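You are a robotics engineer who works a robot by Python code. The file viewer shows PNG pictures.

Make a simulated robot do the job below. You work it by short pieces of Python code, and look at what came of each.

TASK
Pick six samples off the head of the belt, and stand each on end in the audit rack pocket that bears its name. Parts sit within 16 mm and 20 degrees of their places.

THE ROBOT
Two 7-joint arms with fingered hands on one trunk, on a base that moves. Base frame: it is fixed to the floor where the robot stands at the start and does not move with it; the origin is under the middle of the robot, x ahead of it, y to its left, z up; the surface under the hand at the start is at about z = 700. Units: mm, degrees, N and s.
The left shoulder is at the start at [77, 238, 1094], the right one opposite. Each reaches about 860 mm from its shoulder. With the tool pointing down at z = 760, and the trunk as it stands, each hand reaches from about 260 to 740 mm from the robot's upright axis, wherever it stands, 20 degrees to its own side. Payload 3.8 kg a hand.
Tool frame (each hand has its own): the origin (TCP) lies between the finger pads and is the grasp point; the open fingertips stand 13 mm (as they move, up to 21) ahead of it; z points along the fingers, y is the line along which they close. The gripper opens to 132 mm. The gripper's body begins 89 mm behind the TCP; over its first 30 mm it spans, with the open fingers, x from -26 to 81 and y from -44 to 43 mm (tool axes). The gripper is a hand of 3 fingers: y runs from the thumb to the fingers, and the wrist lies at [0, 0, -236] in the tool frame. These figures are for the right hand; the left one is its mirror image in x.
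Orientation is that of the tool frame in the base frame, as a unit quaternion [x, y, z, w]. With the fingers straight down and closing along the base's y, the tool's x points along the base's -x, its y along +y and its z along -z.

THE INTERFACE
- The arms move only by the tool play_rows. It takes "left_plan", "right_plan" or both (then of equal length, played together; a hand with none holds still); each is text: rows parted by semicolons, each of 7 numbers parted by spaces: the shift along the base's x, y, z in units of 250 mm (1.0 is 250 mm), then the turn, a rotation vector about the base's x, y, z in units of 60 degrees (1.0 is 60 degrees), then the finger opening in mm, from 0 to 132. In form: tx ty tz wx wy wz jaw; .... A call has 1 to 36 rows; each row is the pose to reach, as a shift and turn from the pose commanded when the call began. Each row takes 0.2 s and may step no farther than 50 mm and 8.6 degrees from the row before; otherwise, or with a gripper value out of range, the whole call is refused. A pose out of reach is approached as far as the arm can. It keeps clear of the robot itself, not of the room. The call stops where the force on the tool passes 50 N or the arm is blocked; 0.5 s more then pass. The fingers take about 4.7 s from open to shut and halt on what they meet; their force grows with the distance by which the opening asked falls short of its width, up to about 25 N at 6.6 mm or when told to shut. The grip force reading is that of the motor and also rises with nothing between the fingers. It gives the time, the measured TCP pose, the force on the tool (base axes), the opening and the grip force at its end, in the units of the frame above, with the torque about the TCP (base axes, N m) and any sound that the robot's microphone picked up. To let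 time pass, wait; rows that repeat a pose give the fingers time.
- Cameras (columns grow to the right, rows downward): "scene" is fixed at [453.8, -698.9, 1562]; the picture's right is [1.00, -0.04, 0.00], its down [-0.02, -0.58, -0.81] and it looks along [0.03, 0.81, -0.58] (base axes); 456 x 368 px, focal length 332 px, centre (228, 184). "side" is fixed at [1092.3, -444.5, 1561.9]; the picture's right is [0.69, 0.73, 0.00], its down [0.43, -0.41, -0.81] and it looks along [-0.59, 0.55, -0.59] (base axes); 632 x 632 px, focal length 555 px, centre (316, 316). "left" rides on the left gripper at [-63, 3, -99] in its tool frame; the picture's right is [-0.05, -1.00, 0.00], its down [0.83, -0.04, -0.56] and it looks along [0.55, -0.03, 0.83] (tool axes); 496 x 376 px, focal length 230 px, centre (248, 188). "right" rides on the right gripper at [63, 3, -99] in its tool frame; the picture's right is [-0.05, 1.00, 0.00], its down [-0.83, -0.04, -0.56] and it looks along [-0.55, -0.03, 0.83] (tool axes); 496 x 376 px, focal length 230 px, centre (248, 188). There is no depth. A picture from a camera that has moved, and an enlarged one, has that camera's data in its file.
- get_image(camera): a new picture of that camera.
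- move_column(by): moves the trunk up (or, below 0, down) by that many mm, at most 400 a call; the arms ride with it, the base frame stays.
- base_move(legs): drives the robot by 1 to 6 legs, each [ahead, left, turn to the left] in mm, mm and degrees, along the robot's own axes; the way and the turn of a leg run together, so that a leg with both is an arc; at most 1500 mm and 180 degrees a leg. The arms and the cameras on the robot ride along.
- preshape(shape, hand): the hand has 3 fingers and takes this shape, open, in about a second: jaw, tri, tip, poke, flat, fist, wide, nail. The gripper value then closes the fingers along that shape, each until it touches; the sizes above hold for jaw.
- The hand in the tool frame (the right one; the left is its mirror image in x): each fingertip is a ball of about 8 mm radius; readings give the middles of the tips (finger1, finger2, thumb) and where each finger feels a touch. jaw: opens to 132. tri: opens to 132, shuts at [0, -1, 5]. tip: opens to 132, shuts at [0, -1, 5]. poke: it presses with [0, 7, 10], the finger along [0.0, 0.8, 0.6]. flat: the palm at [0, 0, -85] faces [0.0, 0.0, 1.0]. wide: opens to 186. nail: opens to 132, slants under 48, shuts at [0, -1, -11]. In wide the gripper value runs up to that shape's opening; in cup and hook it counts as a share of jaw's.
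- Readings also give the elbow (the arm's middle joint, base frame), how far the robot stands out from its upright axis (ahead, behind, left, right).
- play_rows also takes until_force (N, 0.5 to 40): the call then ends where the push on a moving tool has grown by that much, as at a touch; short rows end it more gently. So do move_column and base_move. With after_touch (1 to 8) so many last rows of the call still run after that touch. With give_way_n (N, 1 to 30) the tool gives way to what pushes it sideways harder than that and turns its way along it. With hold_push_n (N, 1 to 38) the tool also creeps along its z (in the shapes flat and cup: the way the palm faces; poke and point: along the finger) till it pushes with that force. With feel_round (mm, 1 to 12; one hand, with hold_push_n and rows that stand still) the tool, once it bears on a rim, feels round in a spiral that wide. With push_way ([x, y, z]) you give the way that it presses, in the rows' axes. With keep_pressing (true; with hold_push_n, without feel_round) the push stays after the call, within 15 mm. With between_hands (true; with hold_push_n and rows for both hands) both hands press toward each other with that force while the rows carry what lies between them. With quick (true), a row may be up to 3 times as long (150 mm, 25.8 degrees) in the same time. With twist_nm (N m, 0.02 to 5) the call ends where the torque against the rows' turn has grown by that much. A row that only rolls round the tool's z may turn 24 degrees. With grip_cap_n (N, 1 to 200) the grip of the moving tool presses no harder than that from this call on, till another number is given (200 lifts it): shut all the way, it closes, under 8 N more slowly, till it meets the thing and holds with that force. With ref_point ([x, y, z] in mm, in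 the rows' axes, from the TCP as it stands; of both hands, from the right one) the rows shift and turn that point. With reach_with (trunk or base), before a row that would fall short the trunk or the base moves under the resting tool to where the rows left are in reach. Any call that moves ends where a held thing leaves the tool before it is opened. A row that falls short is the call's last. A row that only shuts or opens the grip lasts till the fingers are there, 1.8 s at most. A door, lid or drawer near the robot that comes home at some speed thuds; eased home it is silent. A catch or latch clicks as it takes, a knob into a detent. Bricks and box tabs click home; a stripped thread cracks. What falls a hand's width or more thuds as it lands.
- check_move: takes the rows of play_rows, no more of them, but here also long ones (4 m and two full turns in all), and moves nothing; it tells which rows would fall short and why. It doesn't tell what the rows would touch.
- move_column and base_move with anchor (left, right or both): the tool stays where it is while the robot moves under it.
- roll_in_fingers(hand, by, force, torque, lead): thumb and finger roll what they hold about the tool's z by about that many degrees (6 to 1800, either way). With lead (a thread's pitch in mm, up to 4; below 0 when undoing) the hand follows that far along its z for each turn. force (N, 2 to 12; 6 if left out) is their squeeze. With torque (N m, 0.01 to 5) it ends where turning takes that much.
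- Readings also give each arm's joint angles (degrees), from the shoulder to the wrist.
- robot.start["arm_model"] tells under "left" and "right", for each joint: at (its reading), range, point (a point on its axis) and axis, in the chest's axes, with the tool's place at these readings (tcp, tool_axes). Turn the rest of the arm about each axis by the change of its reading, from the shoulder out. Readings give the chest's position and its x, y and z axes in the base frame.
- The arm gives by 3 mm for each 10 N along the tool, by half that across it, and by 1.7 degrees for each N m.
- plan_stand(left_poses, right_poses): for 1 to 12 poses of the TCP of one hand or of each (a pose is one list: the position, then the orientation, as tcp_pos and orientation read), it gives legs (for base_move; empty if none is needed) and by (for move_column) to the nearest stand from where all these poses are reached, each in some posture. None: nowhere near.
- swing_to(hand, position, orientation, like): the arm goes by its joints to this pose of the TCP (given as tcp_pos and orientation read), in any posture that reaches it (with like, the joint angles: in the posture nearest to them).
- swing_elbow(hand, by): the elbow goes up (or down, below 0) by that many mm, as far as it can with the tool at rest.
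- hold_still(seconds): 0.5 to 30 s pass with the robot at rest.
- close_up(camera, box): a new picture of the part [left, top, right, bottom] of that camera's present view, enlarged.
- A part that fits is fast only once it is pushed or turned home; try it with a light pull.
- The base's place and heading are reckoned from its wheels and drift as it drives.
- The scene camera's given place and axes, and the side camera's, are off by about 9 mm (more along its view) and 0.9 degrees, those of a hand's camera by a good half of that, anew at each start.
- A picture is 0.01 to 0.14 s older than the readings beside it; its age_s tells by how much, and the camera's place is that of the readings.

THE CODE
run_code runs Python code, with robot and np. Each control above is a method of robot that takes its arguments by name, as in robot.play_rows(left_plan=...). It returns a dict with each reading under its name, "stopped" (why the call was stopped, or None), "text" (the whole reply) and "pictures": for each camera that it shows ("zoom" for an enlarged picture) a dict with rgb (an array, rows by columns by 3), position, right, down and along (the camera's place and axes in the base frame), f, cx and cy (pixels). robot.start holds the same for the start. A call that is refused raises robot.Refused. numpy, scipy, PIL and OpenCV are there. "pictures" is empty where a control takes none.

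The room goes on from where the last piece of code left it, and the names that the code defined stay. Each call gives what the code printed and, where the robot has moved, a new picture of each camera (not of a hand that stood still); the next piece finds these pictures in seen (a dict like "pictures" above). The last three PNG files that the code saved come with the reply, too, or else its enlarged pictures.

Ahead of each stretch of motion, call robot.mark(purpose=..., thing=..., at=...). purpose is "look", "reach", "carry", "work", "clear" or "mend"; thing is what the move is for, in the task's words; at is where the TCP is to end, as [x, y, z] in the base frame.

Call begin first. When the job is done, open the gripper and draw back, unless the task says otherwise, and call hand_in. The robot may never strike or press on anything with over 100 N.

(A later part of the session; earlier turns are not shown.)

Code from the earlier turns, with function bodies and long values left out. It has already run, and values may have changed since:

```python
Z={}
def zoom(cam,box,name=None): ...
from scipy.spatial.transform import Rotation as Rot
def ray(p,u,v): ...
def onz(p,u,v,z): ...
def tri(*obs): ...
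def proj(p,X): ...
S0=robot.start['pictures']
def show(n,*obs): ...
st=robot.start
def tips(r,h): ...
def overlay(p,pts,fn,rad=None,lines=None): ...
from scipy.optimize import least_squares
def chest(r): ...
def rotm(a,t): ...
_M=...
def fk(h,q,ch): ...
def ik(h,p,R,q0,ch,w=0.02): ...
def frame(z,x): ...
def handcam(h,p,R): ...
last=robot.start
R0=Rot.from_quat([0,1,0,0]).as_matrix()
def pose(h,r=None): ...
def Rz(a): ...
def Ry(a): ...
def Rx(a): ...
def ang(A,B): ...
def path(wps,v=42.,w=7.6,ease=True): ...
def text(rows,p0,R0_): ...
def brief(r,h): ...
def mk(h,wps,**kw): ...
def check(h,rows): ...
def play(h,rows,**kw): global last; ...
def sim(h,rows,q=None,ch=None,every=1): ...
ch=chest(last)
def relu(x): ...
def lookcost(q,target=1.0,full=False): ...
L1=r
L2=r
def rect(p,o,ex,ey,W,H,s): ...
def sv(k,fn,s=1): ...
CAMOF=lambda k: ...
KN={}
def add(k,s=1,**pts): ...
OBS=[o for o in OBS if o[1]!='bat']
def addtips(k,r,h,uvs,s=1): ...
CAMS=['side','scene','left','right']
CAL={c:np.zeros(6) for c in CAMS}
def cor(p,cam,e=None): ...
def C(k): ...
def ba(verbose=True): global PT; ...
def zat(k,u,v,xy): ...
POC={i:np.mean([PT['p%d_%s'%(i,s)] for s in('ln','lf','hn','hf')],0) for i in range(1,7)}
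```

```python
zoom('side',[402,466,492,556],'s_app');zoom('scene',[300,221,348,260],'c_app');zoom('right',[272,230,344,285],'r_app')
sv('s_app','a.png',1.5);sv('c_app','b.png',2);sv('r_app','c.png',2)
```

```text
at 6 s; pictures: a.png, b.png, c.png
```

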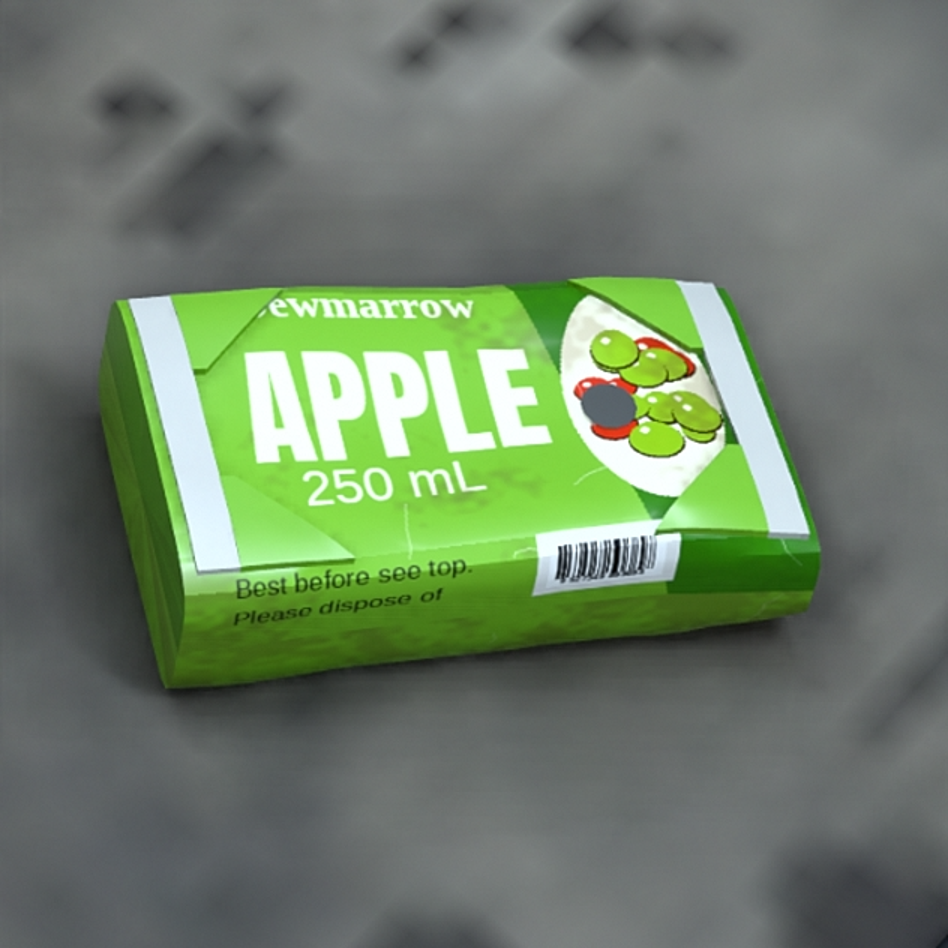

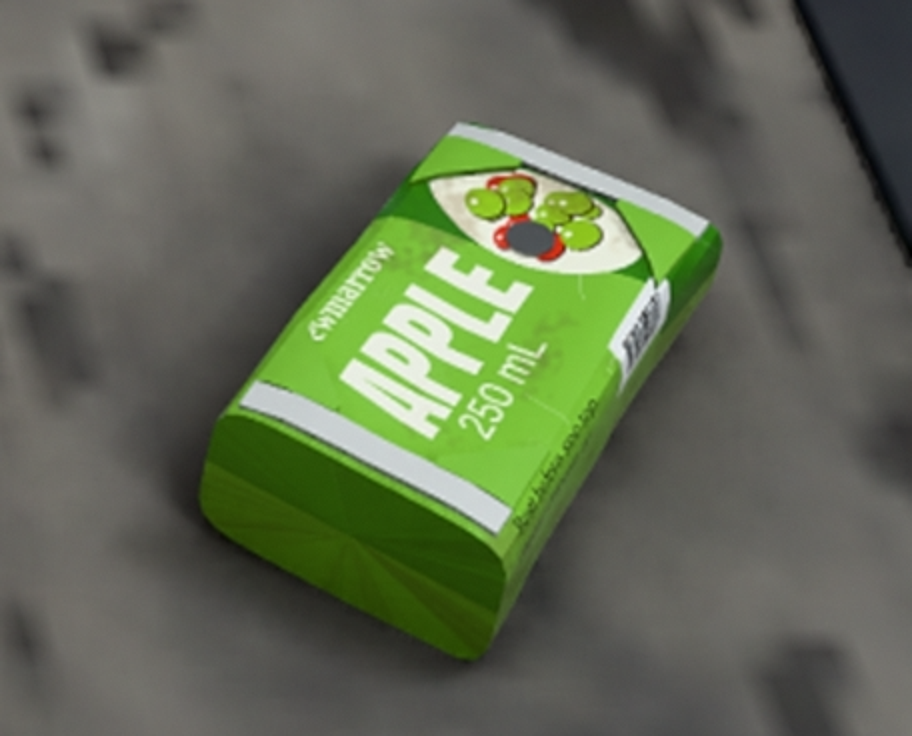

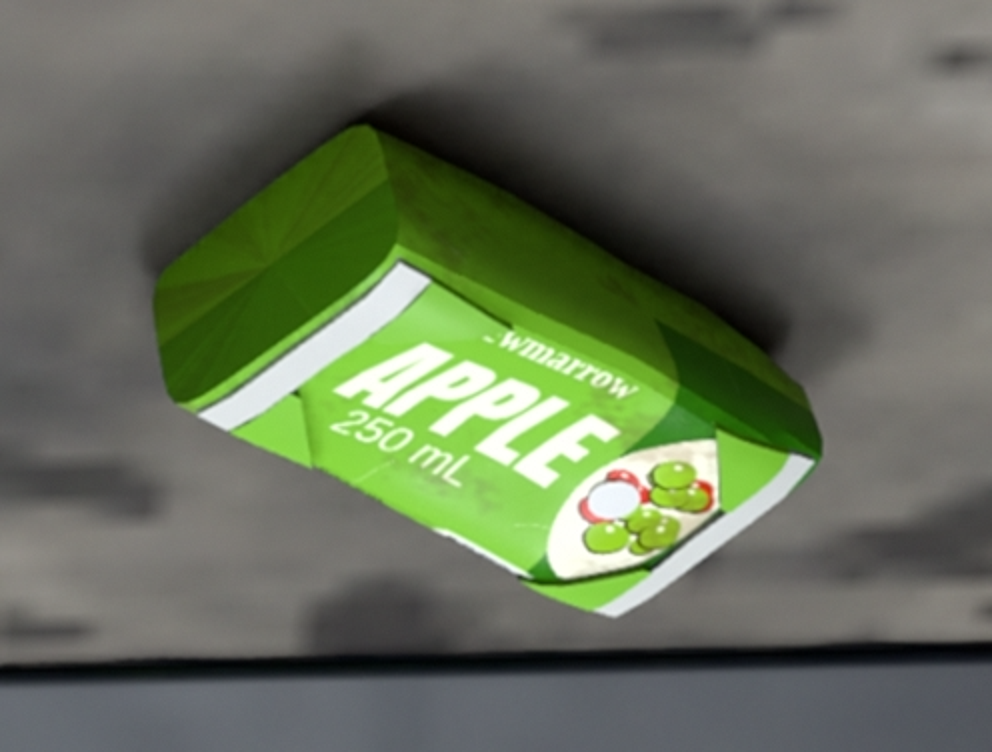

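```python
zoom('side',[276,418,402,544],'s_oat');zoom('scene',[243,228,323,294],'c_oat');zoom('right',[212,160,336,254],'r_oat')
sv('s_oat','a.png',1.5);sv('c_oat','b.png',2);sv('r_oat','c.png',2)
```

```text
at 6 s; pictures: a.png, b.png, c.png
```

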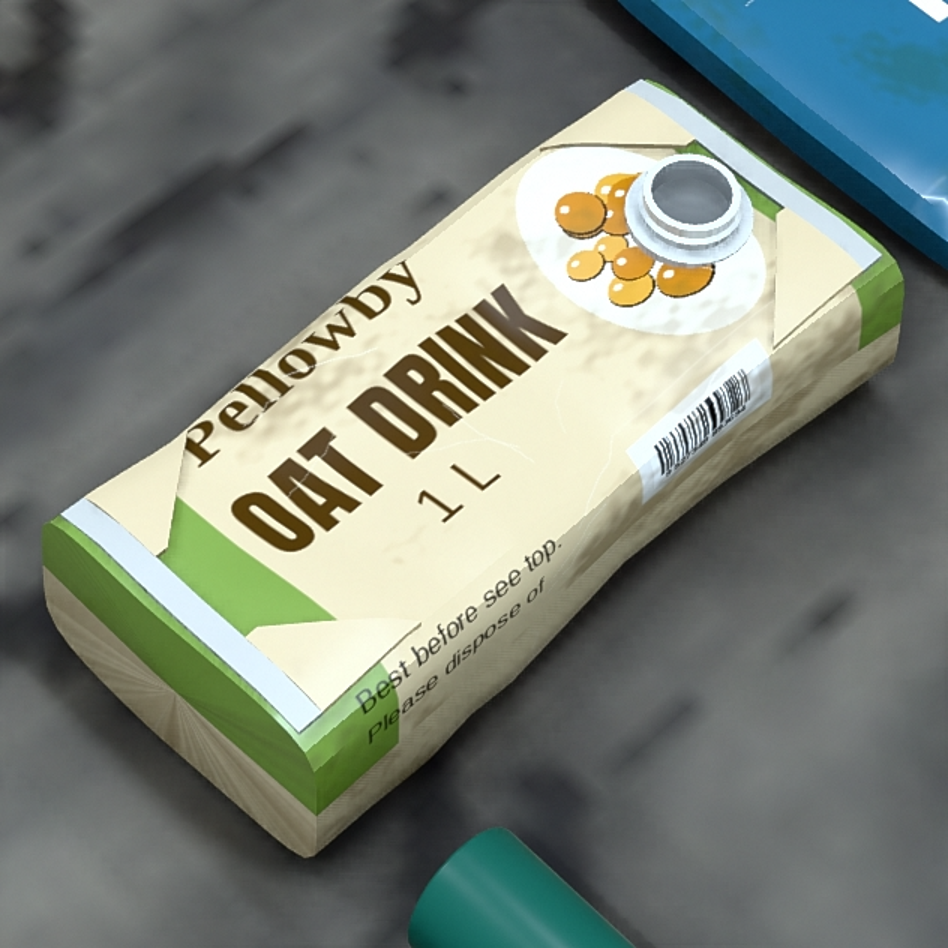

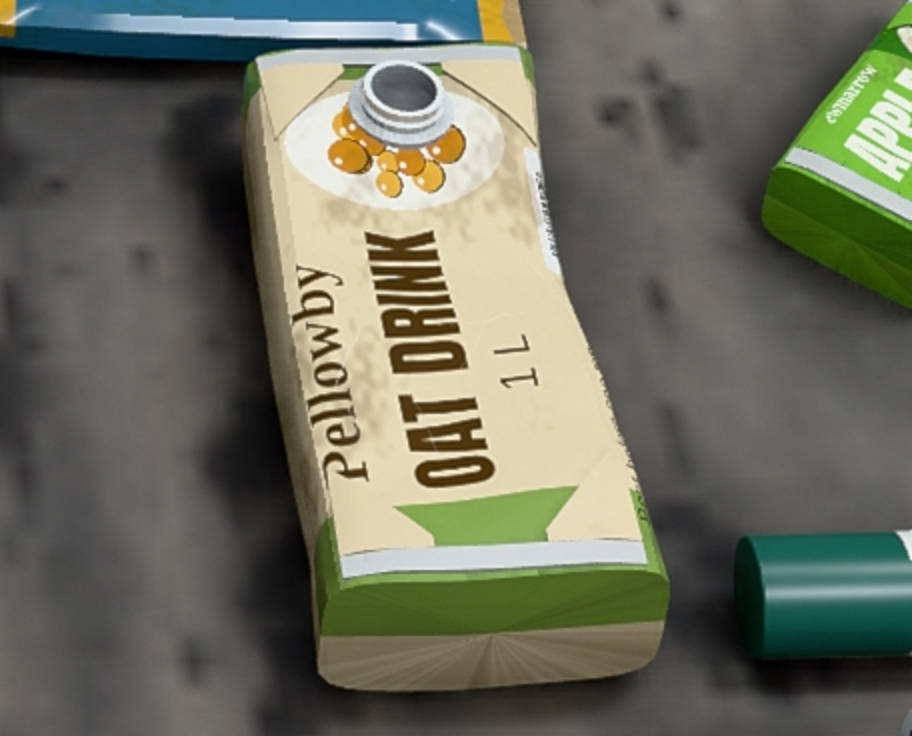

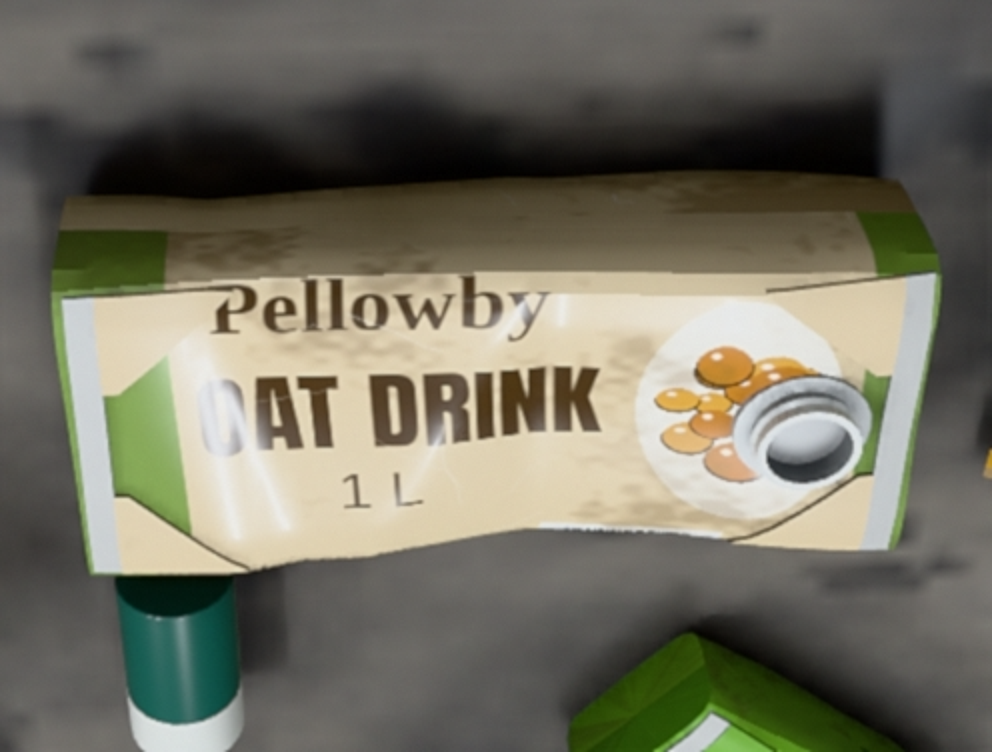

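```python
zoom('side',[165,460,265,560],'s_can');zoom('scene',[226,291,288,341],'c_can');zoom('right',[100,120,218,210],'r_can')
sv('s_can','a.png',1.5);sv('c_can','b.png',2);sv('r_can','c.png',2)
```

```text
at 6 s; pictures: a.png, b.png, c.png
```

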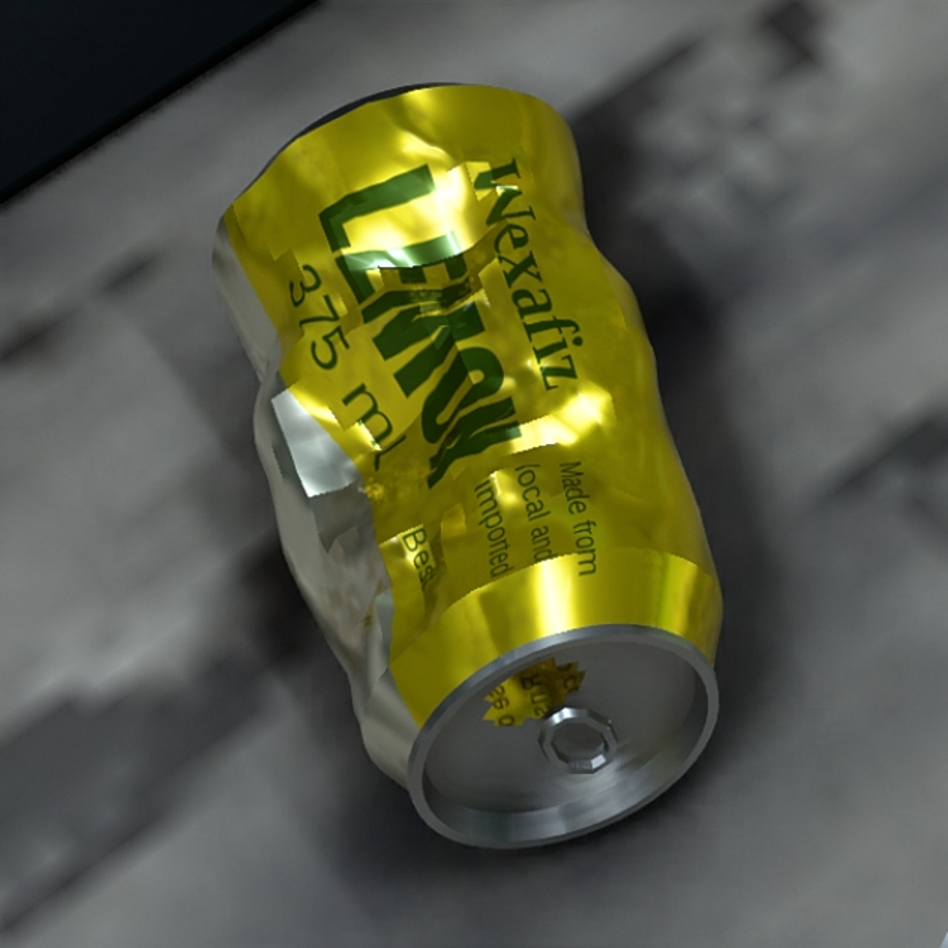

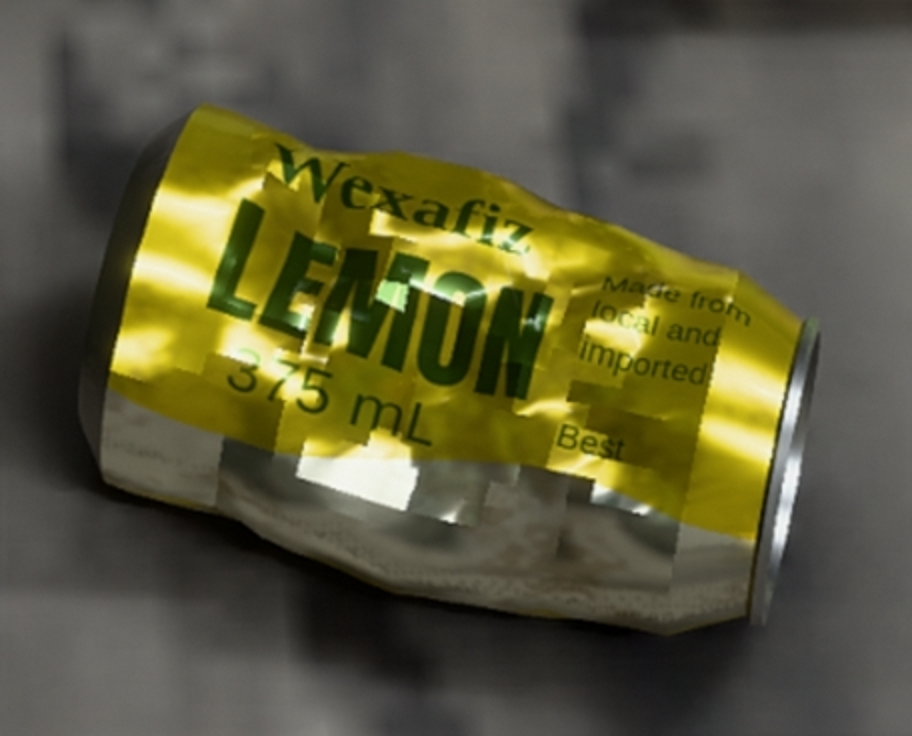

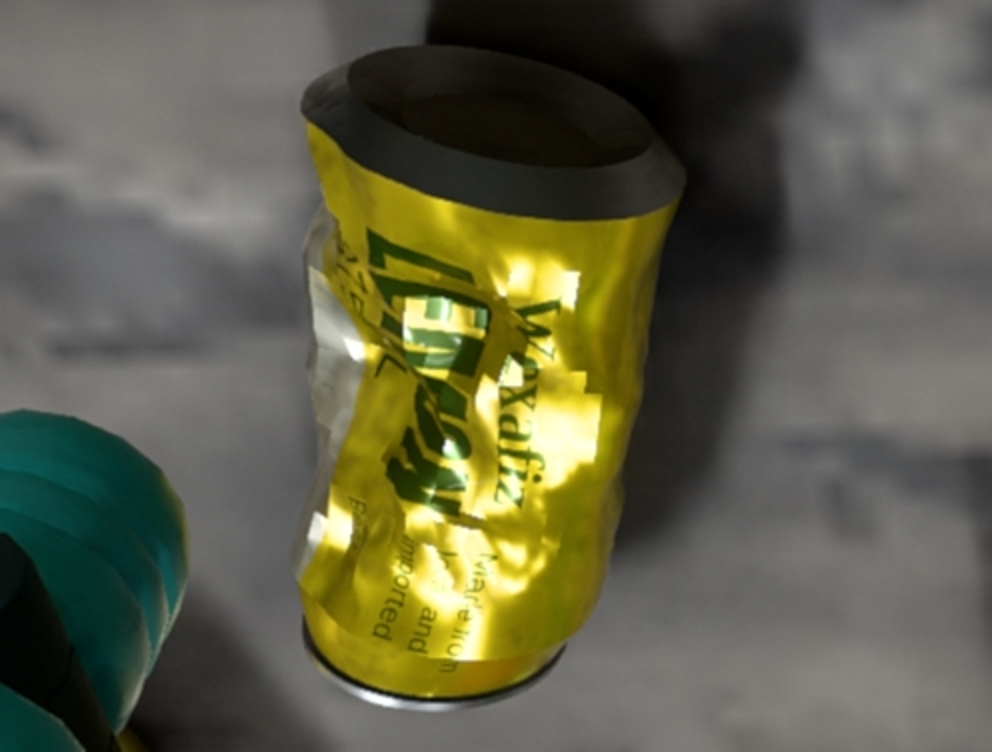

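```python
zoom('side',[240,534,338,632],'s_tin');zoom('scene',[302,282,370,337],'c_tin');zoom('right',[122,222,220,296],'r_tin')
sv('s_tin','a.png',1.5);sv('c_tin','b.png',2);sv('r_tin','c.png',2)
```

```text
at 6 s; pictures: a.png, b.png, c.png
```

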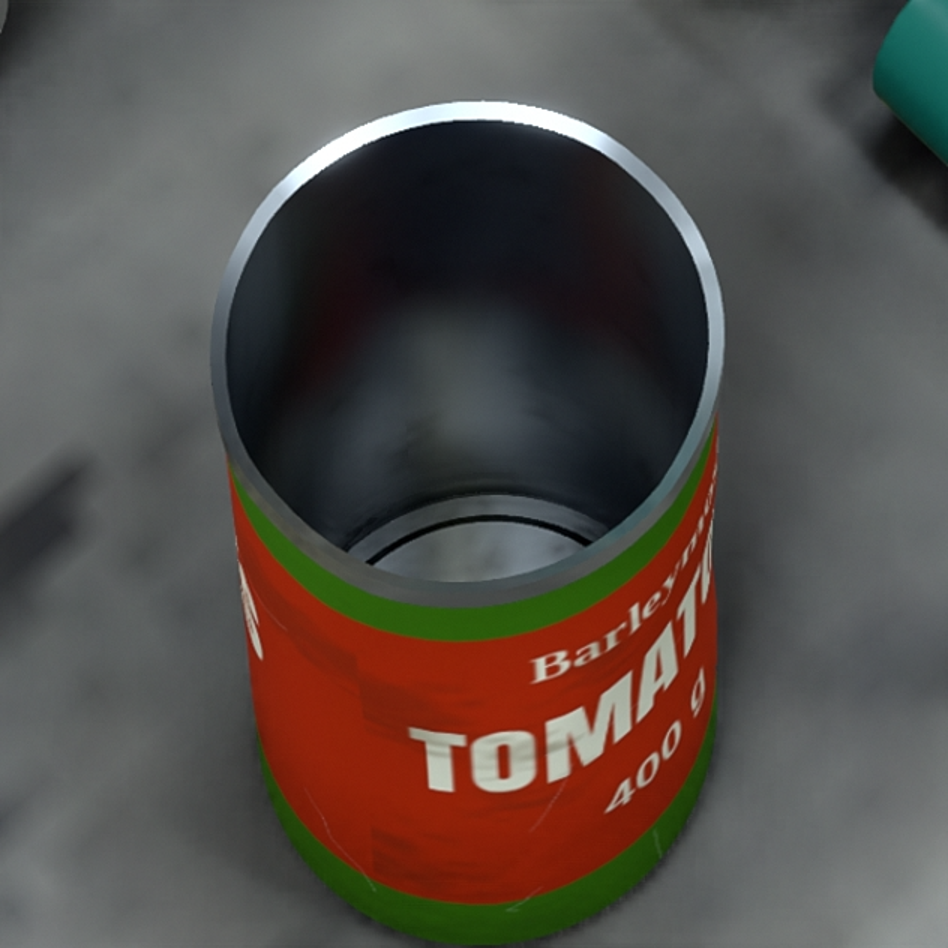

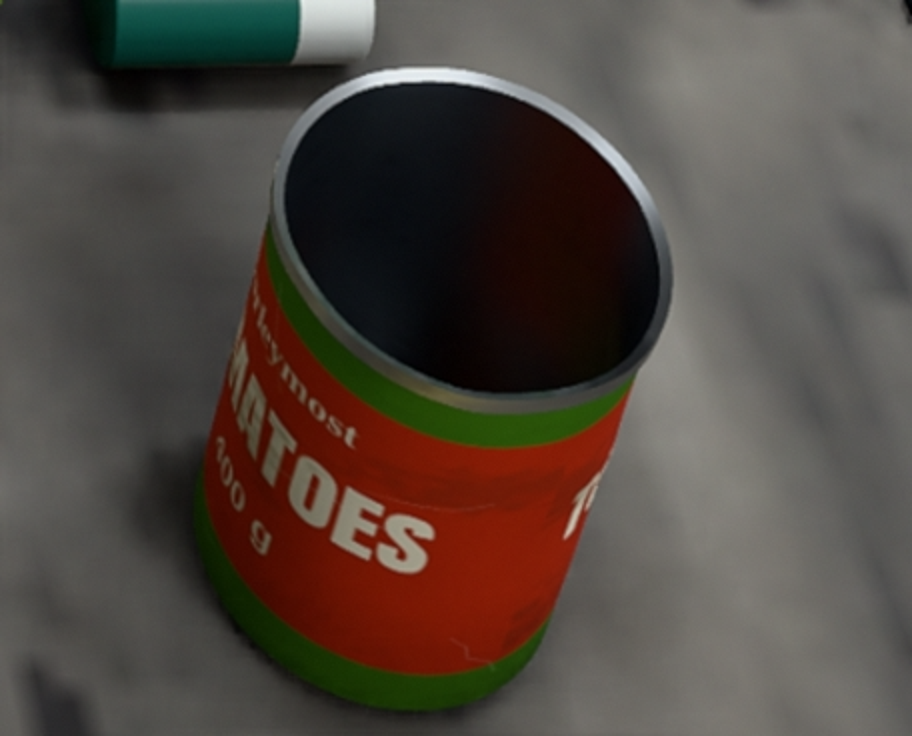

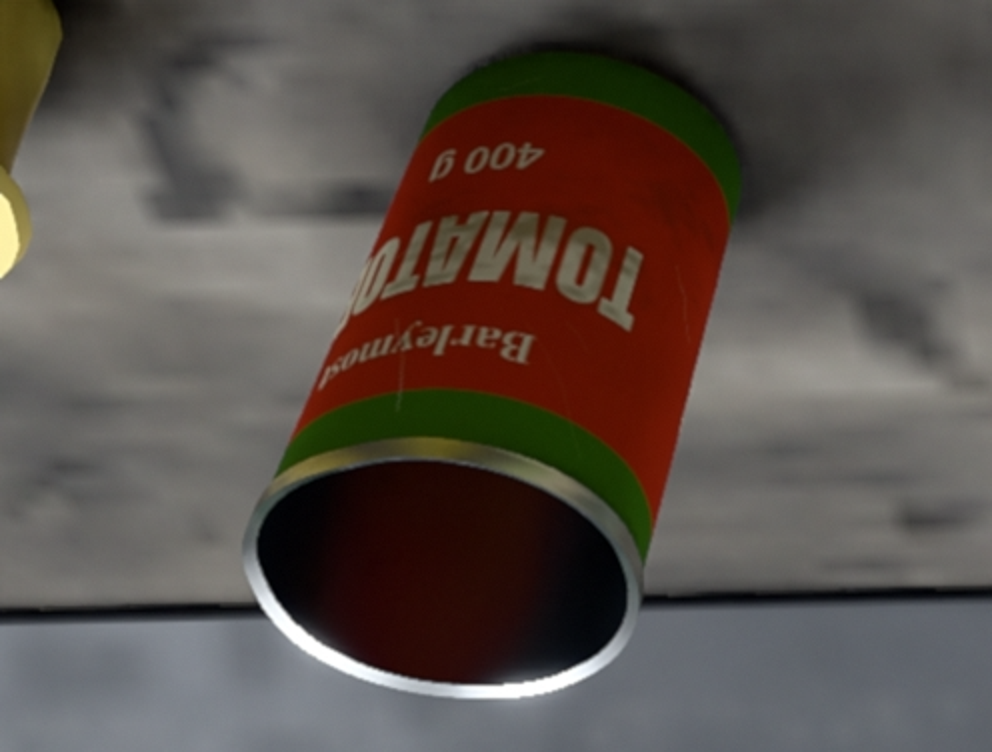

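```python
OBS=[o for o in OBS if o[1] not in('tin','oats','milks','pen1','pen2','pen3','pen4')]
add('s_pen',1.5,pen1=(26,346),pen2=(311,169),pen3=(928,522),pen4=(598,827),penP=(263,309),penE=(517,498),pen_o=(684,500),pen_y1=(391,194),pen_y2=(877,486))
add('c_pen',2,pen1=(99,512),pen2=(81,257),pen3=(776,197),penP=(231,361),penE=(550,364),pen_o=(647,285),pen_y1=(169,231),pen_y2=(723,196))
add('r_pen',2,pen1=(314,81),pen2=(770,53),pen4=(132,692))
add('s_milk',1.5,milks=(267,188),milkM=(667,481),milkK=(379,378),milk_a=(641,691),milk_b=(893,550),milk_c=(76,252),milk_d=(316,148))
add('c_milk',2,milks=(194,262),milkM=(645,299),milkK=(411,341),milk_a=(790,436),milk_b=(794,259),milk_c=(103,395),milk_d=(134,232))
add('l1_milk',2,milks=(281,365),milkM=(727,439),milkK=(432,485),milk_c=(80,462),milk_d=(263,165))
add('s_app',1.5,app_a=(129,298),app_b=(197,571),app_c=(714,284),app_d=(808,535),app_s=(608,405))
add('c_app',2,app_a=(239,405),app_b=(500,534),app_c=(459,123),app_d=(709,223),app_s=(531,238),app_e=(351,541))
add('r_app',2,app_a=(399,261),app_b=(197,415),app_c=(813,460),app_d=(616,617),app_s=(614,498),app_e=(268,260))
add('s_oat',1.5,oat_a=(62,515),oat_b=(302,731),oat_c=(642,80),oat_d=(882,254),oats=(691,193),oat_e=(172,692))
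add('c_oat',2,oat_a=(342,578),oat_b=(647,563),oat_c=(258,57),oat_d=(519,48),oats=(402,88),oat_e=(492,634))
add('r_oat',2,oat_a=(63,298),oat_b=(93,573),oat_c=(935,273),oat_d=(889,548),oats=(808,452))
add('s_can',1.5,can_L=(318,213),can_z=(577,387),can_B=(408,531))
add('c_can',2,can_L=(205,308),can_z=(534,234),can_B=(558,449))
add('r_can',2,can_L=(366,227),can_z=(522,508),can_B=(349,497))
ba(False)
for n in sorted(PT):
    if n[0]!='r' and not n[1].isdigit(): print(n,PT[n])
POC={i:np.mean([PT['p%d_%s'%(i,s)] for s in('ln','lf','hn','hf')],0) for i in range(1,7)};print(POC)
def fitcircle(obs,c0,n0,r0,fixn=False):
    rays=[ray(C(k) if isinstance(k,str) else k,(u+.5)/s,(v+.5)/s) for k,s,uvs in obs for u,v in uvs]
    n0=np.array(n0,float);n0/=np.linalg.norm(n0);B=frame(n0,[0.3,1,0.2]);th=np.linspace(0,2*np.pi,1440)
    def un(x):
        F=frame(n0+B[:,0]*x[4]+B[:,1]*x[5],B[:,0]);return x[:3],F,x[3]
    def f(x):
        c,F,r=un(x);P=c+r*(np.cos(th)[:,None]*F[:,0]+np.sin(th)[:,None]*F[:,1]);out=[]
        for o,d in rays:
            D=np.cross(P-o,d);i=np.argmin((D**2).sum(1));t=-np.sin(th[i])*F[:,0]+np.cos(th[i])*F[:,1];m=np.cross(t,d);m/=np.linalg.norm(m);out.append((P[i]-o)@m)
        return np.r_[out,x[4:]*(1000 if fixn else .1)]
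    s=least_squares(f,np.r_[c0,r0,0,0]);c,F,r=un(s.x);print('circle',c,np.round(F[:,2],3).tolist(),round(r,1),'rms',round(s.fun.std(),2));return c,F[:,2],r
tin_top=fitcircle([('s_tin',1.5,[(210,360),(480,100),(725,340),(290,172),(650,168)]),('c_tin',2,[(272,200),(420,67),(673,280),(590,125)]),('r_tin',2,[(243,555),(480,699),(642,600),(300,655),(600,668)])],[762,-185,808],[0,0,1],37,True)
tin_bot=fitcircle([('s_tin',1.5,[(480,944),(330,888),(640,884)]),('c_tin',2,[(410,711),(250,640),(520,670)]),('r_tin',2,[(560,52),(470,72),(690,100)])],[762,-185,700],[0,0,1],37,True)
can_top=fitcircle([('s_can',1.5,[(408,780),(500,848),(719,705),(620,624),(480,668),(640,808)]),('c_can',2,[(815,320),(762,624)]),('r_can',2,[(305,650),(430,712),(565,655),(350,693),(520,692)])],[620,-175,733],[1,-.3,0],27)
can_bot=fitcircle([('r_can',2,[(305,120),(400,183),(520,215),(630,218),(675,200)]),('c_can',2,[(195,108),(150,210),(110,370),(102,470)]),('s_can',1.5,[(232,205),(320,128),(440,85),(540,100)])],[515,-140,733],[1,-.3,0],33)
```

```text
side [-3.0, -2.0, 0.47, -0.14, 0.25, -0.0]
scene [3.96, 2.26, 8.17, -0.2, -0.04, -0.07]
left [2.95, -4.45, -5.42, 0.28, 0.37, 0.48]
right [4.55, -1.66, 0.35, 0.18, 0.07, -0.14]
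rms 0.43253239589124803
  big ('l2_c', 'p6_hf', 359.5, 342.5) [-0.7 -2.5]
app_a [776.7  92.4 733.7]
app_b [815.6  61.3 731.8]
app_c [839.9 171.1 726.2]
app_d [878.3 140.1 728.8]
app_e [795.2  74.8 716.3]
app_s [842.6 135.4 730.7]
can_B [ 572.7 -199.1  747.1]
can_L [ 510.8 -174.3  754.5]
can_z [ 573.  -161.3  753.8]
milkK [668.8 398.2 749.6]
milkM [739.6 415.9 751. ]
milk_a [770.7 355.8 745.3]
milk_b [788.3 437.5 748.3]
milk_c [579.7 394.3 736.4]
milk_d [596.6 478.3 734.4]
milks [609.1 433.4 754.3]
oat_a [615.9 -68.5 748.4]
oat_b [697.1 -69.7 752.5]
oat_c [618.5 126.8 749.1]
oat_d [699.1 126.1 751.6]
oat_e [657.5 -72.2 727.6]
oats [658.4 100.  761.1]
pen1 [524.5 174.1 717.1]
pen2 [525.9 281.3 709.4]
pen3 [716.3 285.9 720.9]
pen4 [714.5 164.9 710.4]
penE [644.8 218.8 723. ]
penP [561.6 220.6 725. ]
pen_o [674.2 245.1 726. ]
pen_y1 [550.3 283.9 715.5]
pen_y2 [701.5 285.5 722.1]
{1: array([296.1, 432.5, 985.4]), 2: array([296.8, 543. , 985.4]), 3: array([298.1, 646.2, 985.5]), 4: array([299.2, 732.8, 985.7]), 5: array([300. , 819.3, 985.3]), 6: array([300.7, 902.3, 985.2])}
circle [ 761.  -184.3  812. ] [-0.0, 0.0, 1.0] 37.4 rms 0.37
circle [ 761.  -184.4  704.2] [0.0, -0.0, 1.0] 36.4 rms 0.33
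circle [ 616.5 -198.1  734.7] [0.934, -0.353, 0.06] 27.5 rms 0.41
circle [ 504.1 -154.7  726.4] [0.936, -0.351, 0.031] 36.4 rms 0.22
at 6 s; pictures: none, as the robot has not moved
```

```python
def graspR(a,th,h='left',camtop=True):
    a=np.array([a[0],a[1],0.]);a/=np.linalg.norm(a);n=np.array([0,0,1.]);t=np.radians(th)
    z=-(n*np.cos(t)+a*np.sin(t));s=-1 if (h=='left')==camtop else 1
    return frame(z,s*a)
def pq(p,R): return [float(x) for x in np.r_[p,Rot.from_matrix(R).as_quat()]]
def ps(name,p,R,h='left'):
    r=robot.plan_stand(**{h+'_poses':[pq(p,R)]});print(name,'wrist',np.array(p)-236*R[:,2],r['text'])
ps('penne',[655,226,716],graspR([1,0],5))
ps('milk',[645,424,728],graspR([-.98,.2],20))
ps('oat',[658,70,728],graspR([0,1],20))
ps('can',[590,-188,732],graspR([.935,-.35],20))
for th in [20,10,0]: ps('apple up %d'%th,[845,137,716],graspR([.625,.78],th))
for th in [20,30,45]: ps('apple down %d'%th,[811,95,716],graspR([-.625,-.78],th))
for x in [680,720,760,800,840,880]: ps('x%d'%x,[x,238,716],graspR([1,0],0))
zoom('scene',[0,150,200,368],'c_body');zoom('side',[0,200,260,420],'s_body')
sv('c_body','a.png',2);sv('s_body','b.png');sv('l1','c.png',2)
```

```text
penne wrist [675.6 226.  951.1] legs: [[0.0, 0.0, -30.0]]
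by: -100.0
milk wrist [565.9 440.1 949.8] legs: []
by: -200.0
oat wrist [658.  150.7 949.8] legs: [[0.0, 0.0, -15.0]]
by: -200.0
can wrist [ 665.6 -216.3  953.8] legs: [[0.0, 0.0, -60.0]]
by: -100.0
apple up 20 wrist [895.5 200.  937.8] legs: None
by: None
apple up 10 wrist [870.6 169.  948.4] legs: None
by: None
apple up 0 wrist [845. 137. 952.] legs: [[0.0, 75.0, 0.0], [0.0, 0.0, -60.0]]
by: -200.0
apple down 20 wrist [760.5  32.  937.8] legs: [[0.0, 0.0, -60.0]]
by: -200.0
apple down 30 wrist [737.2   2.9 920.4] legs: [[0.0, 0.0, -60.0]]
by: -100.0
apple down 45 wrist [706.7 -35.2 882.9] legs: [[0.0, -75.0, 0.0], [0.0, 0.0, -30.0]]
by: -200.0
x680 wrist [680. 238. 952.] legs: [[0.0, 0.0, -30.0]]
by: -100.0
x720 wrist [720. 238. 952.] legs: [[0.0, 0.0, -30.0]]
by: -200.0
x760 wrist [760. 238. 952.] legs: [[0.0, 150.0, 0.0], [0.0, 0.0, -60.0]]
by: -100.0
x800 wrist [800. 238. 952.] legs: [[0.0, 150.0, 0.0], [0.0, 0.0, -60.0]]
by: -100.0
x840 wrist [840. 238. 952.] legs: [[0.0, 150.0, 0.0], [0.0, 0.0, -60.0]]
by: -200.0
x880 wrist [880. 238. 952.] legs: None
by: None
at 6 s; pictures: scene, side, a.png, b.png, c.png
```

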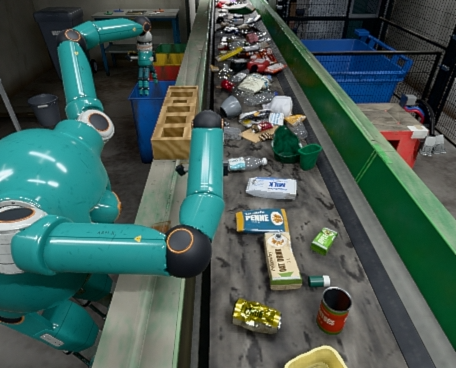

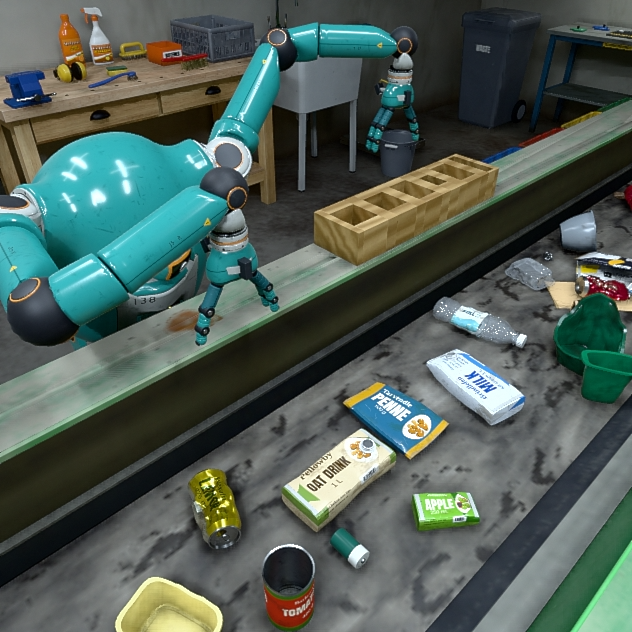

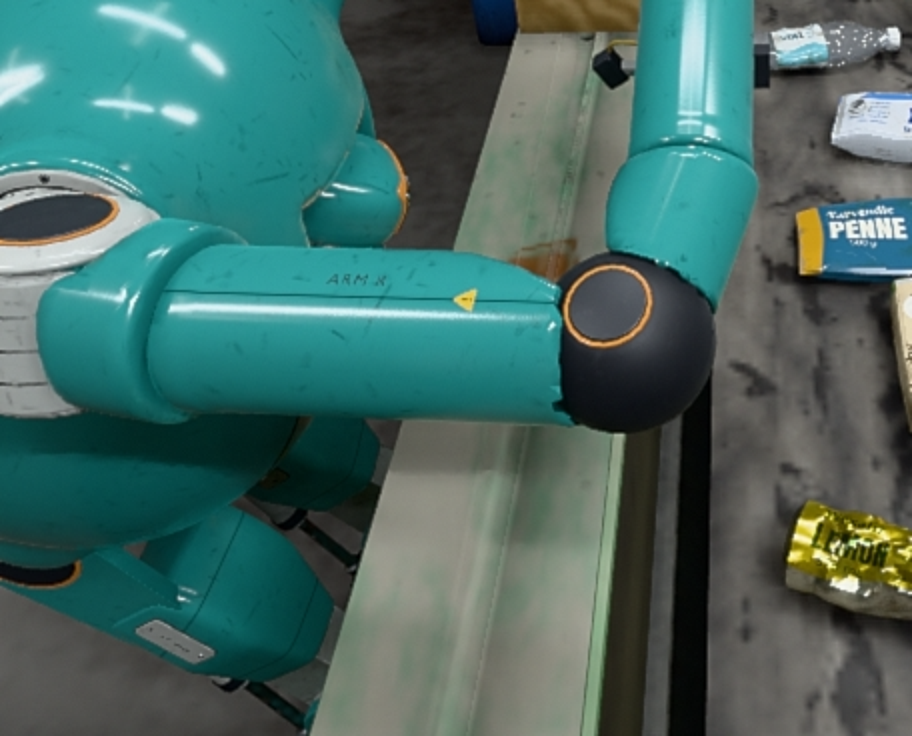

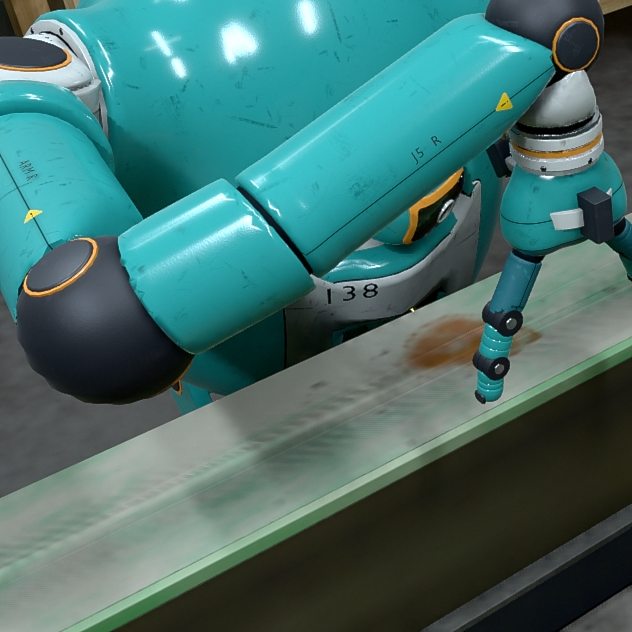

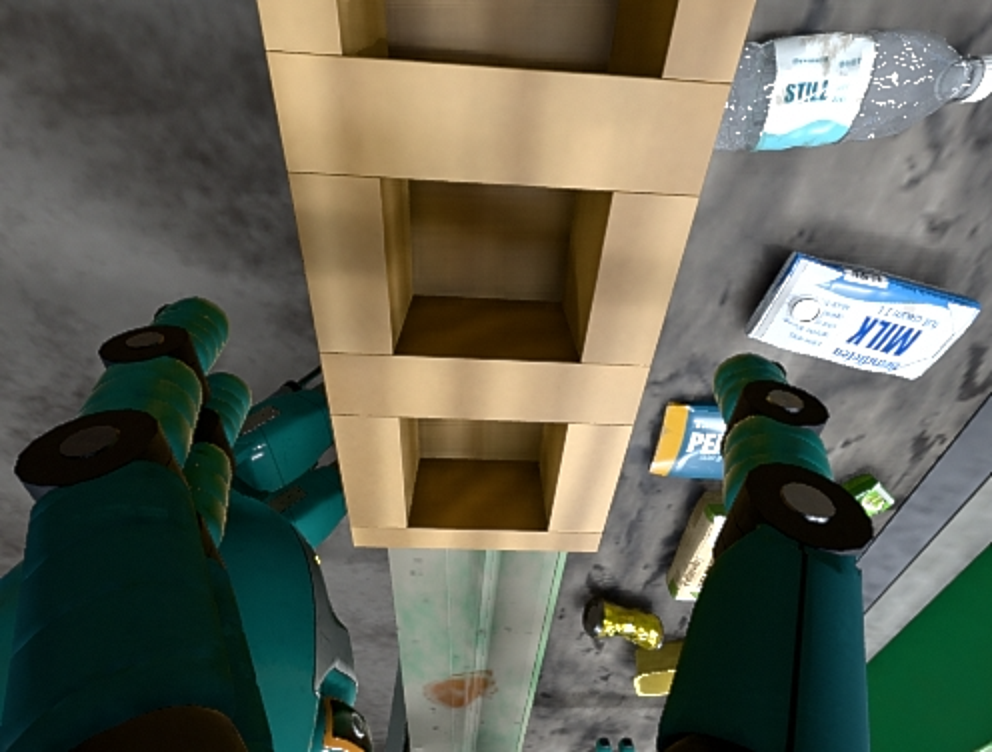

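```python
def ony(p,u,v,y):
    o,d=ray(p,u,v); return o+d*(y-o[1])/d[1]
def onx(p,u,v,x):
    o,d=ray(p,u,v); return o+d*(x-o[0])/d[0]
c=C('l1')
for n,u,v in [('belly',270,500),('belly',305,535),('belly',320,570),('belly',350,650),('belly',357,690),('chest',368,740)]: print(n,ony(c,u/2,v/2,0),ony(c,u/2,v/2,80))
for u,v in [(390,550),(408,745),(565,555),(520,745)]: print('ledge',onz(c,u/2,v/2,901))
c=C('c_body')
for n,u,v,y in [('rknee',333,610,-130),('rknee',333,610,-180),('lknee',378,450,130),('lknee',378,450,180),('nose',408,180,0),('chest',363,90,0),('chest',363,90,100)]: print(n,ony(c,u/2,v/2,y))
for u,v in [(518,35),(310,730),(625,440),(597,730)]: print('ledge',onz(c,u/2,v/2,901))
c=C('l2')
print('foot',onz(c,296,85,0),onz(c,18,122,0))
for z in [400,500,600,700]: print('wall low',onz(c,200,112,z),onz(c,450,80,z))
print(tri((C('s_body'),412,311),(C('l1'),317/2,560/2)))
print(tri((C('s_body'),447,213),(C('l1'),356/2,720/2),(cor(S0['left'],'left'),462,347)))
zoom('left',[0,0,250,170],'l2_d');sv('l2_d','a.png',2)
sv(S0['left'],'b.png',2)
print(last['stands out'])
```

```text
belly [-45.1   0.  628.4] [ -1.   80.  697.5]
belly [ 34.2   0.  695.8] [ 67.9  80.  756. ]
belly [ 74.8   0.  754.9] [103.3  80.  807.4]
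belly [144.7   0.  864.3] [164.   80.  902.5]
belly [163.8   0.  908.8] [180.6  80.  941.2]
chest [187.    0.  957.1] [200.7  80.  983.2]
ledge [220.1 253.9 901. ]
ledge [ 211.8 -189.5  901. ]
ledge [376.8 251.4 901. ]
ledge [ 371.1 -188.9  901. ]
rknee [  91.5 -130.   614.8]
rknee [ 124.  -180.   698.2]
lknee [ 45.4 130.  502.3]
lknee [ 20.3 180.  438.4]
nose [200.5   0.  998.2]
chest [ 183.7    0.  1084.6]
chest [ 144.1  100.  1016.7]
ledge [220.7 372.3 901. ]
ledge [ 210.  -373.9  901. ]
ledge [ 375.1 -179.9  901. ]
ledge [ 372.5 -380.1  901. ]
foot [329.5 917.8   0. ] [ 317.7 -492.9    0. ]
wall low [295.8 536.  400. ] [ 302.9 1315.5  400. ]
wall low [271.8 559.9 500. ] [ 278.  1237.6  500. ]
wall low [247.9 583.7 600. ] [ 253.1 1159.7  600. ]
wall low [223.9 607.6 700. ] [ 228.3 1081.8  700. ]
(array([ 76.7,  48.2, 782.3]), [12.0, 12.0])
(array([178. ,  41.5, 954. ]), [0.5, 0.5, 1.0])
[486.0, 280.0, 792.0, 355.0]
at 6 s; pictures: a.png, b.png
```

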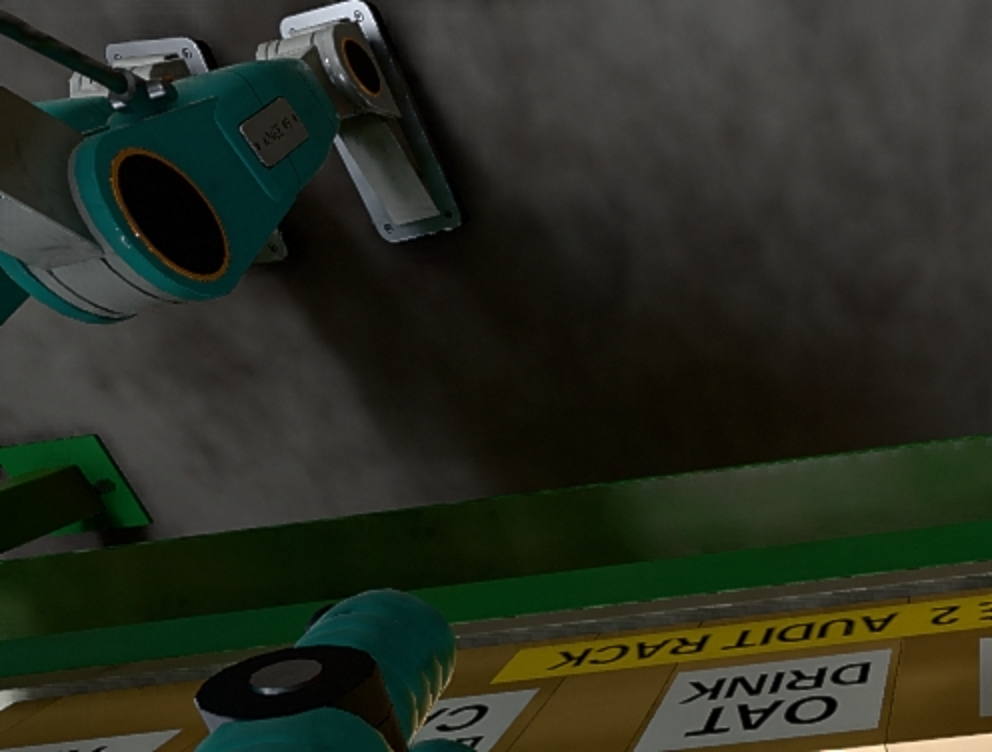

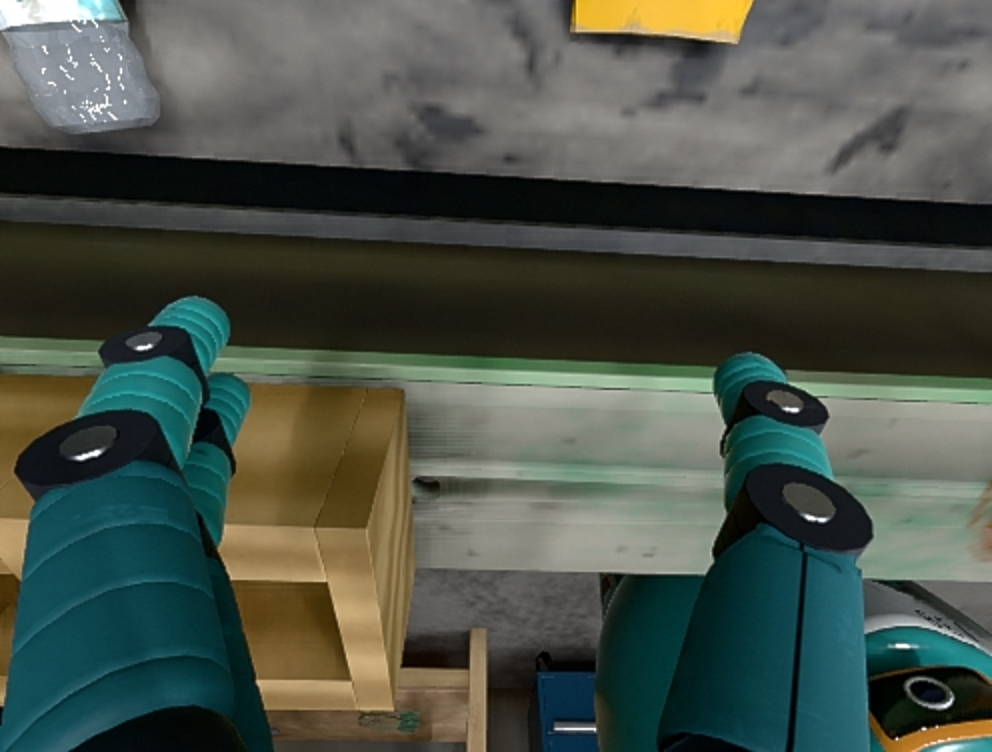

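```python
def standch(xb,yb,psi):
    c,Cc=chest(robot.start);b=np.array([4.6,0.4,0]);Rr=Rz(psi)
    return b+[xb,yb,0]+Rr@(c-b),Rr@Cc
RACKYAW=-0.6
def itemF(a):
    a=np.array([a[0],a[1],0.]);a/=np.linalg.norm(a);n=np.array([0,0,1.]);return np.c_[np.cross(n,a),n,a]   # b,n,a
FP=Rz(RACKYAW)@np.c_[[-1,0,0],[0,-1,0],[0,0,1]]
def placeR(a,Rg): return FP@itemF(a).T@Rg
def rota(a,d): 
    a=np.array([a[0],a[1],0.]);return Rot.from_rotvec(np.radians(d)*a/np.linalg.norm(a)).as_matrix()
def keyposes(canth=30):
    K=[]
    for n,p,a,th,phi,pk,z in [('penne',[660,226,716],[1,0],8,0,6,1043),('milk',[640,425,728],[-.98,.2],20,0,5,1056),('apple',[845,137,716],[.625,.78],10,-5,4,1012),('oat',[658,65,728],[0,1],20,0,3,1048),('can',[590,-188,732],[.935,-.35],canth,0,2,1020)]:
        Rg=rota(a,phi)@graspR(a,th,'right')
        K.append((n,np.array(p,float),Rg,np.r_[POC[pk][:2],z],placeR(a,Rg)))
    Rg=Rz(-15)@Ry(-40)@R0
    K.append(('tin',np.array([761,-184,790.]),Rg,np.r_[POC[1][:2],1016],Rz(130)@Rg))
    return K
rgR=_M['right']['rg']
print('max reach',np.linalg.norm(np.diff(np.array(fk('right',[90,40,0,2,0,0,0],ch)[2])[[1,5]],axis=0)))
def simstand(xb,yb,psi,K,verbose=True):
    c2=standch(xb,yb,psi);q=np.array(robot.start['right_joint angles']);p,R,P=fk('right',q,c2);print('stand',xb,yb,psi,'tcp',p,'shoulder',P[1])
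    for n,pg,Rg,pp,Rp in K:
        for tag,wps in [('pick',[(pg+[-30,0,250],Rg,0),(pg,Rg,0)]),('over',[(pg+[-30,0,250],Rg,0),(pp+[0,0,100],Rp,0)]),('place',[(pp,Rp,0)])]:
            rows=path([(p,R,0)]+wps,v=60,w=12,ease=False);em=0;mm=999;ez=9999
            for p,R,_ in rows:
                q,e=ik('right',p,R,q,c2);em=max(em,e);mm=min(mm,np.min(np.minimum(q-rgR[:,0],rgR[:,1]-q)));ez=min(ez,fk('right',q,c2)[2][3][2])
            print('  ',n,tag,q,'err',round(em,1),'margin',round(mm),'elb',fk('right',q,c2)[2][3],round(ez))
simstand(20,130,60,keyposes())
```

```text
max reach 621.0773150793895
stand 20 130 60 tcp [254.9 499.3 986.9] shoulder [ 267.2   79.4 1104.2]
   penne pick [ 123.3   93.5 -146.   108.8   87.7  -35.9 -171. ] err 86.3 margin 1 elb [ 580.4   51.2 1181. ] 1033
   penne over [ 136.6   20.4 -115.3   46.4   33.7  -14.6 -167.2] err 84.7 margin 1 elb [ 348.8  375.7 1212.2] 1032
   penne place [ 122.9   20.  -102.8   48.2    8.5  -20.7 -159. ] err 0.0 margin 9 elb [ 369.8  384.9 1139.7] 1140
   milk pick [ 125.9   55.3 -145.5   86.3  -81.8   42.2 -147.9] err 0.0 margin 1 elb [ 527.   256.5 1182.9] 1183
   milk over [ 152.5   32.3 -124.    72.7 -117.5   18.2   -3.5] err 0.7 margin 1 elb [ 373.   316.2 1306. ] 1222
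   milk place [ 137.3   34.2 -112.5   77.9 -145.7   27.7   10.6] err 0.0 margin 18 elb [ 413.   339.5 1235.6] 1236
   apple pick [  86.9   75.6 -125.9   30.1  -35.6   67.5 -119.4] err 0.0 margin 1 elb [ 588.4  113.5 1065.6] 1066
   apple over [ 133.2   48.1  -97.8  105.2 -160.3   53.7   14.3] err 0.0 margin 4 elb [ 476.3  293.1 1232.2] 1119
   apple place [ 152.1   25.5 -135.3  102.6 -163.    53.6   56.4] err 30.7 margin 1 elb [ 346.4  335.3 1294.1] 1193
   oat pick [ -61.7  113.1   39.8   99.2  -84.5   59.7 -105.7] err 14.1 margin 1 elb [ 560.   -29.9 1171.4] 951
   oat over [ -43.2  146.    90.   115.8 -131.8   41.7  -12.3] err 44.1 margin 1 elb [ 520.8  157.9 1240.6] 1150
   oat place [ -57.6  146.    90.   120.7 -152.2   41.3   -2.1] err 55.1 margin 1 elb [ 538.   164.4 1192.8] 1193
   can pick [-37.   60.1  40.9  68.1 -78.   96.8 -65.1] err 72.6 margin 1 elb [ 420.2 -229.1 1040.7] 961
   can over [ -29.8  143.9   83.3  127.2 -116.1   51.6  -11. ] err 25.9 margin 1 elb [ 508.7  132.8 1275.9] 1052
   can place [ -54.   146.    89.9  133.5 -140.6   56.8   -2.1] err 3.8 margin 1 elb [ 534.1  163.9 1205. ] 1205
   tin pick [ -65.    66.2   39.3  104.2 -149.4   34.7 -171. ] err 144.0 margin 1 elb [ 407.2 -237.5 1153.9] 1068
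   tin over [  32.1  146.     4.9  135.5 -163.   -20.3 -153.4] err 287.4 margin 1 elb [ 437.6   -5.5 1352.2] 1141
   tin place [  15.4  146.    12.2  142.  -163.    -4.1 -160.2] err 60.6 margin 1 elb [ 457.7   43.4 1344.8] 1345
at 6 s; pictures: none, as the robot has not moved
```

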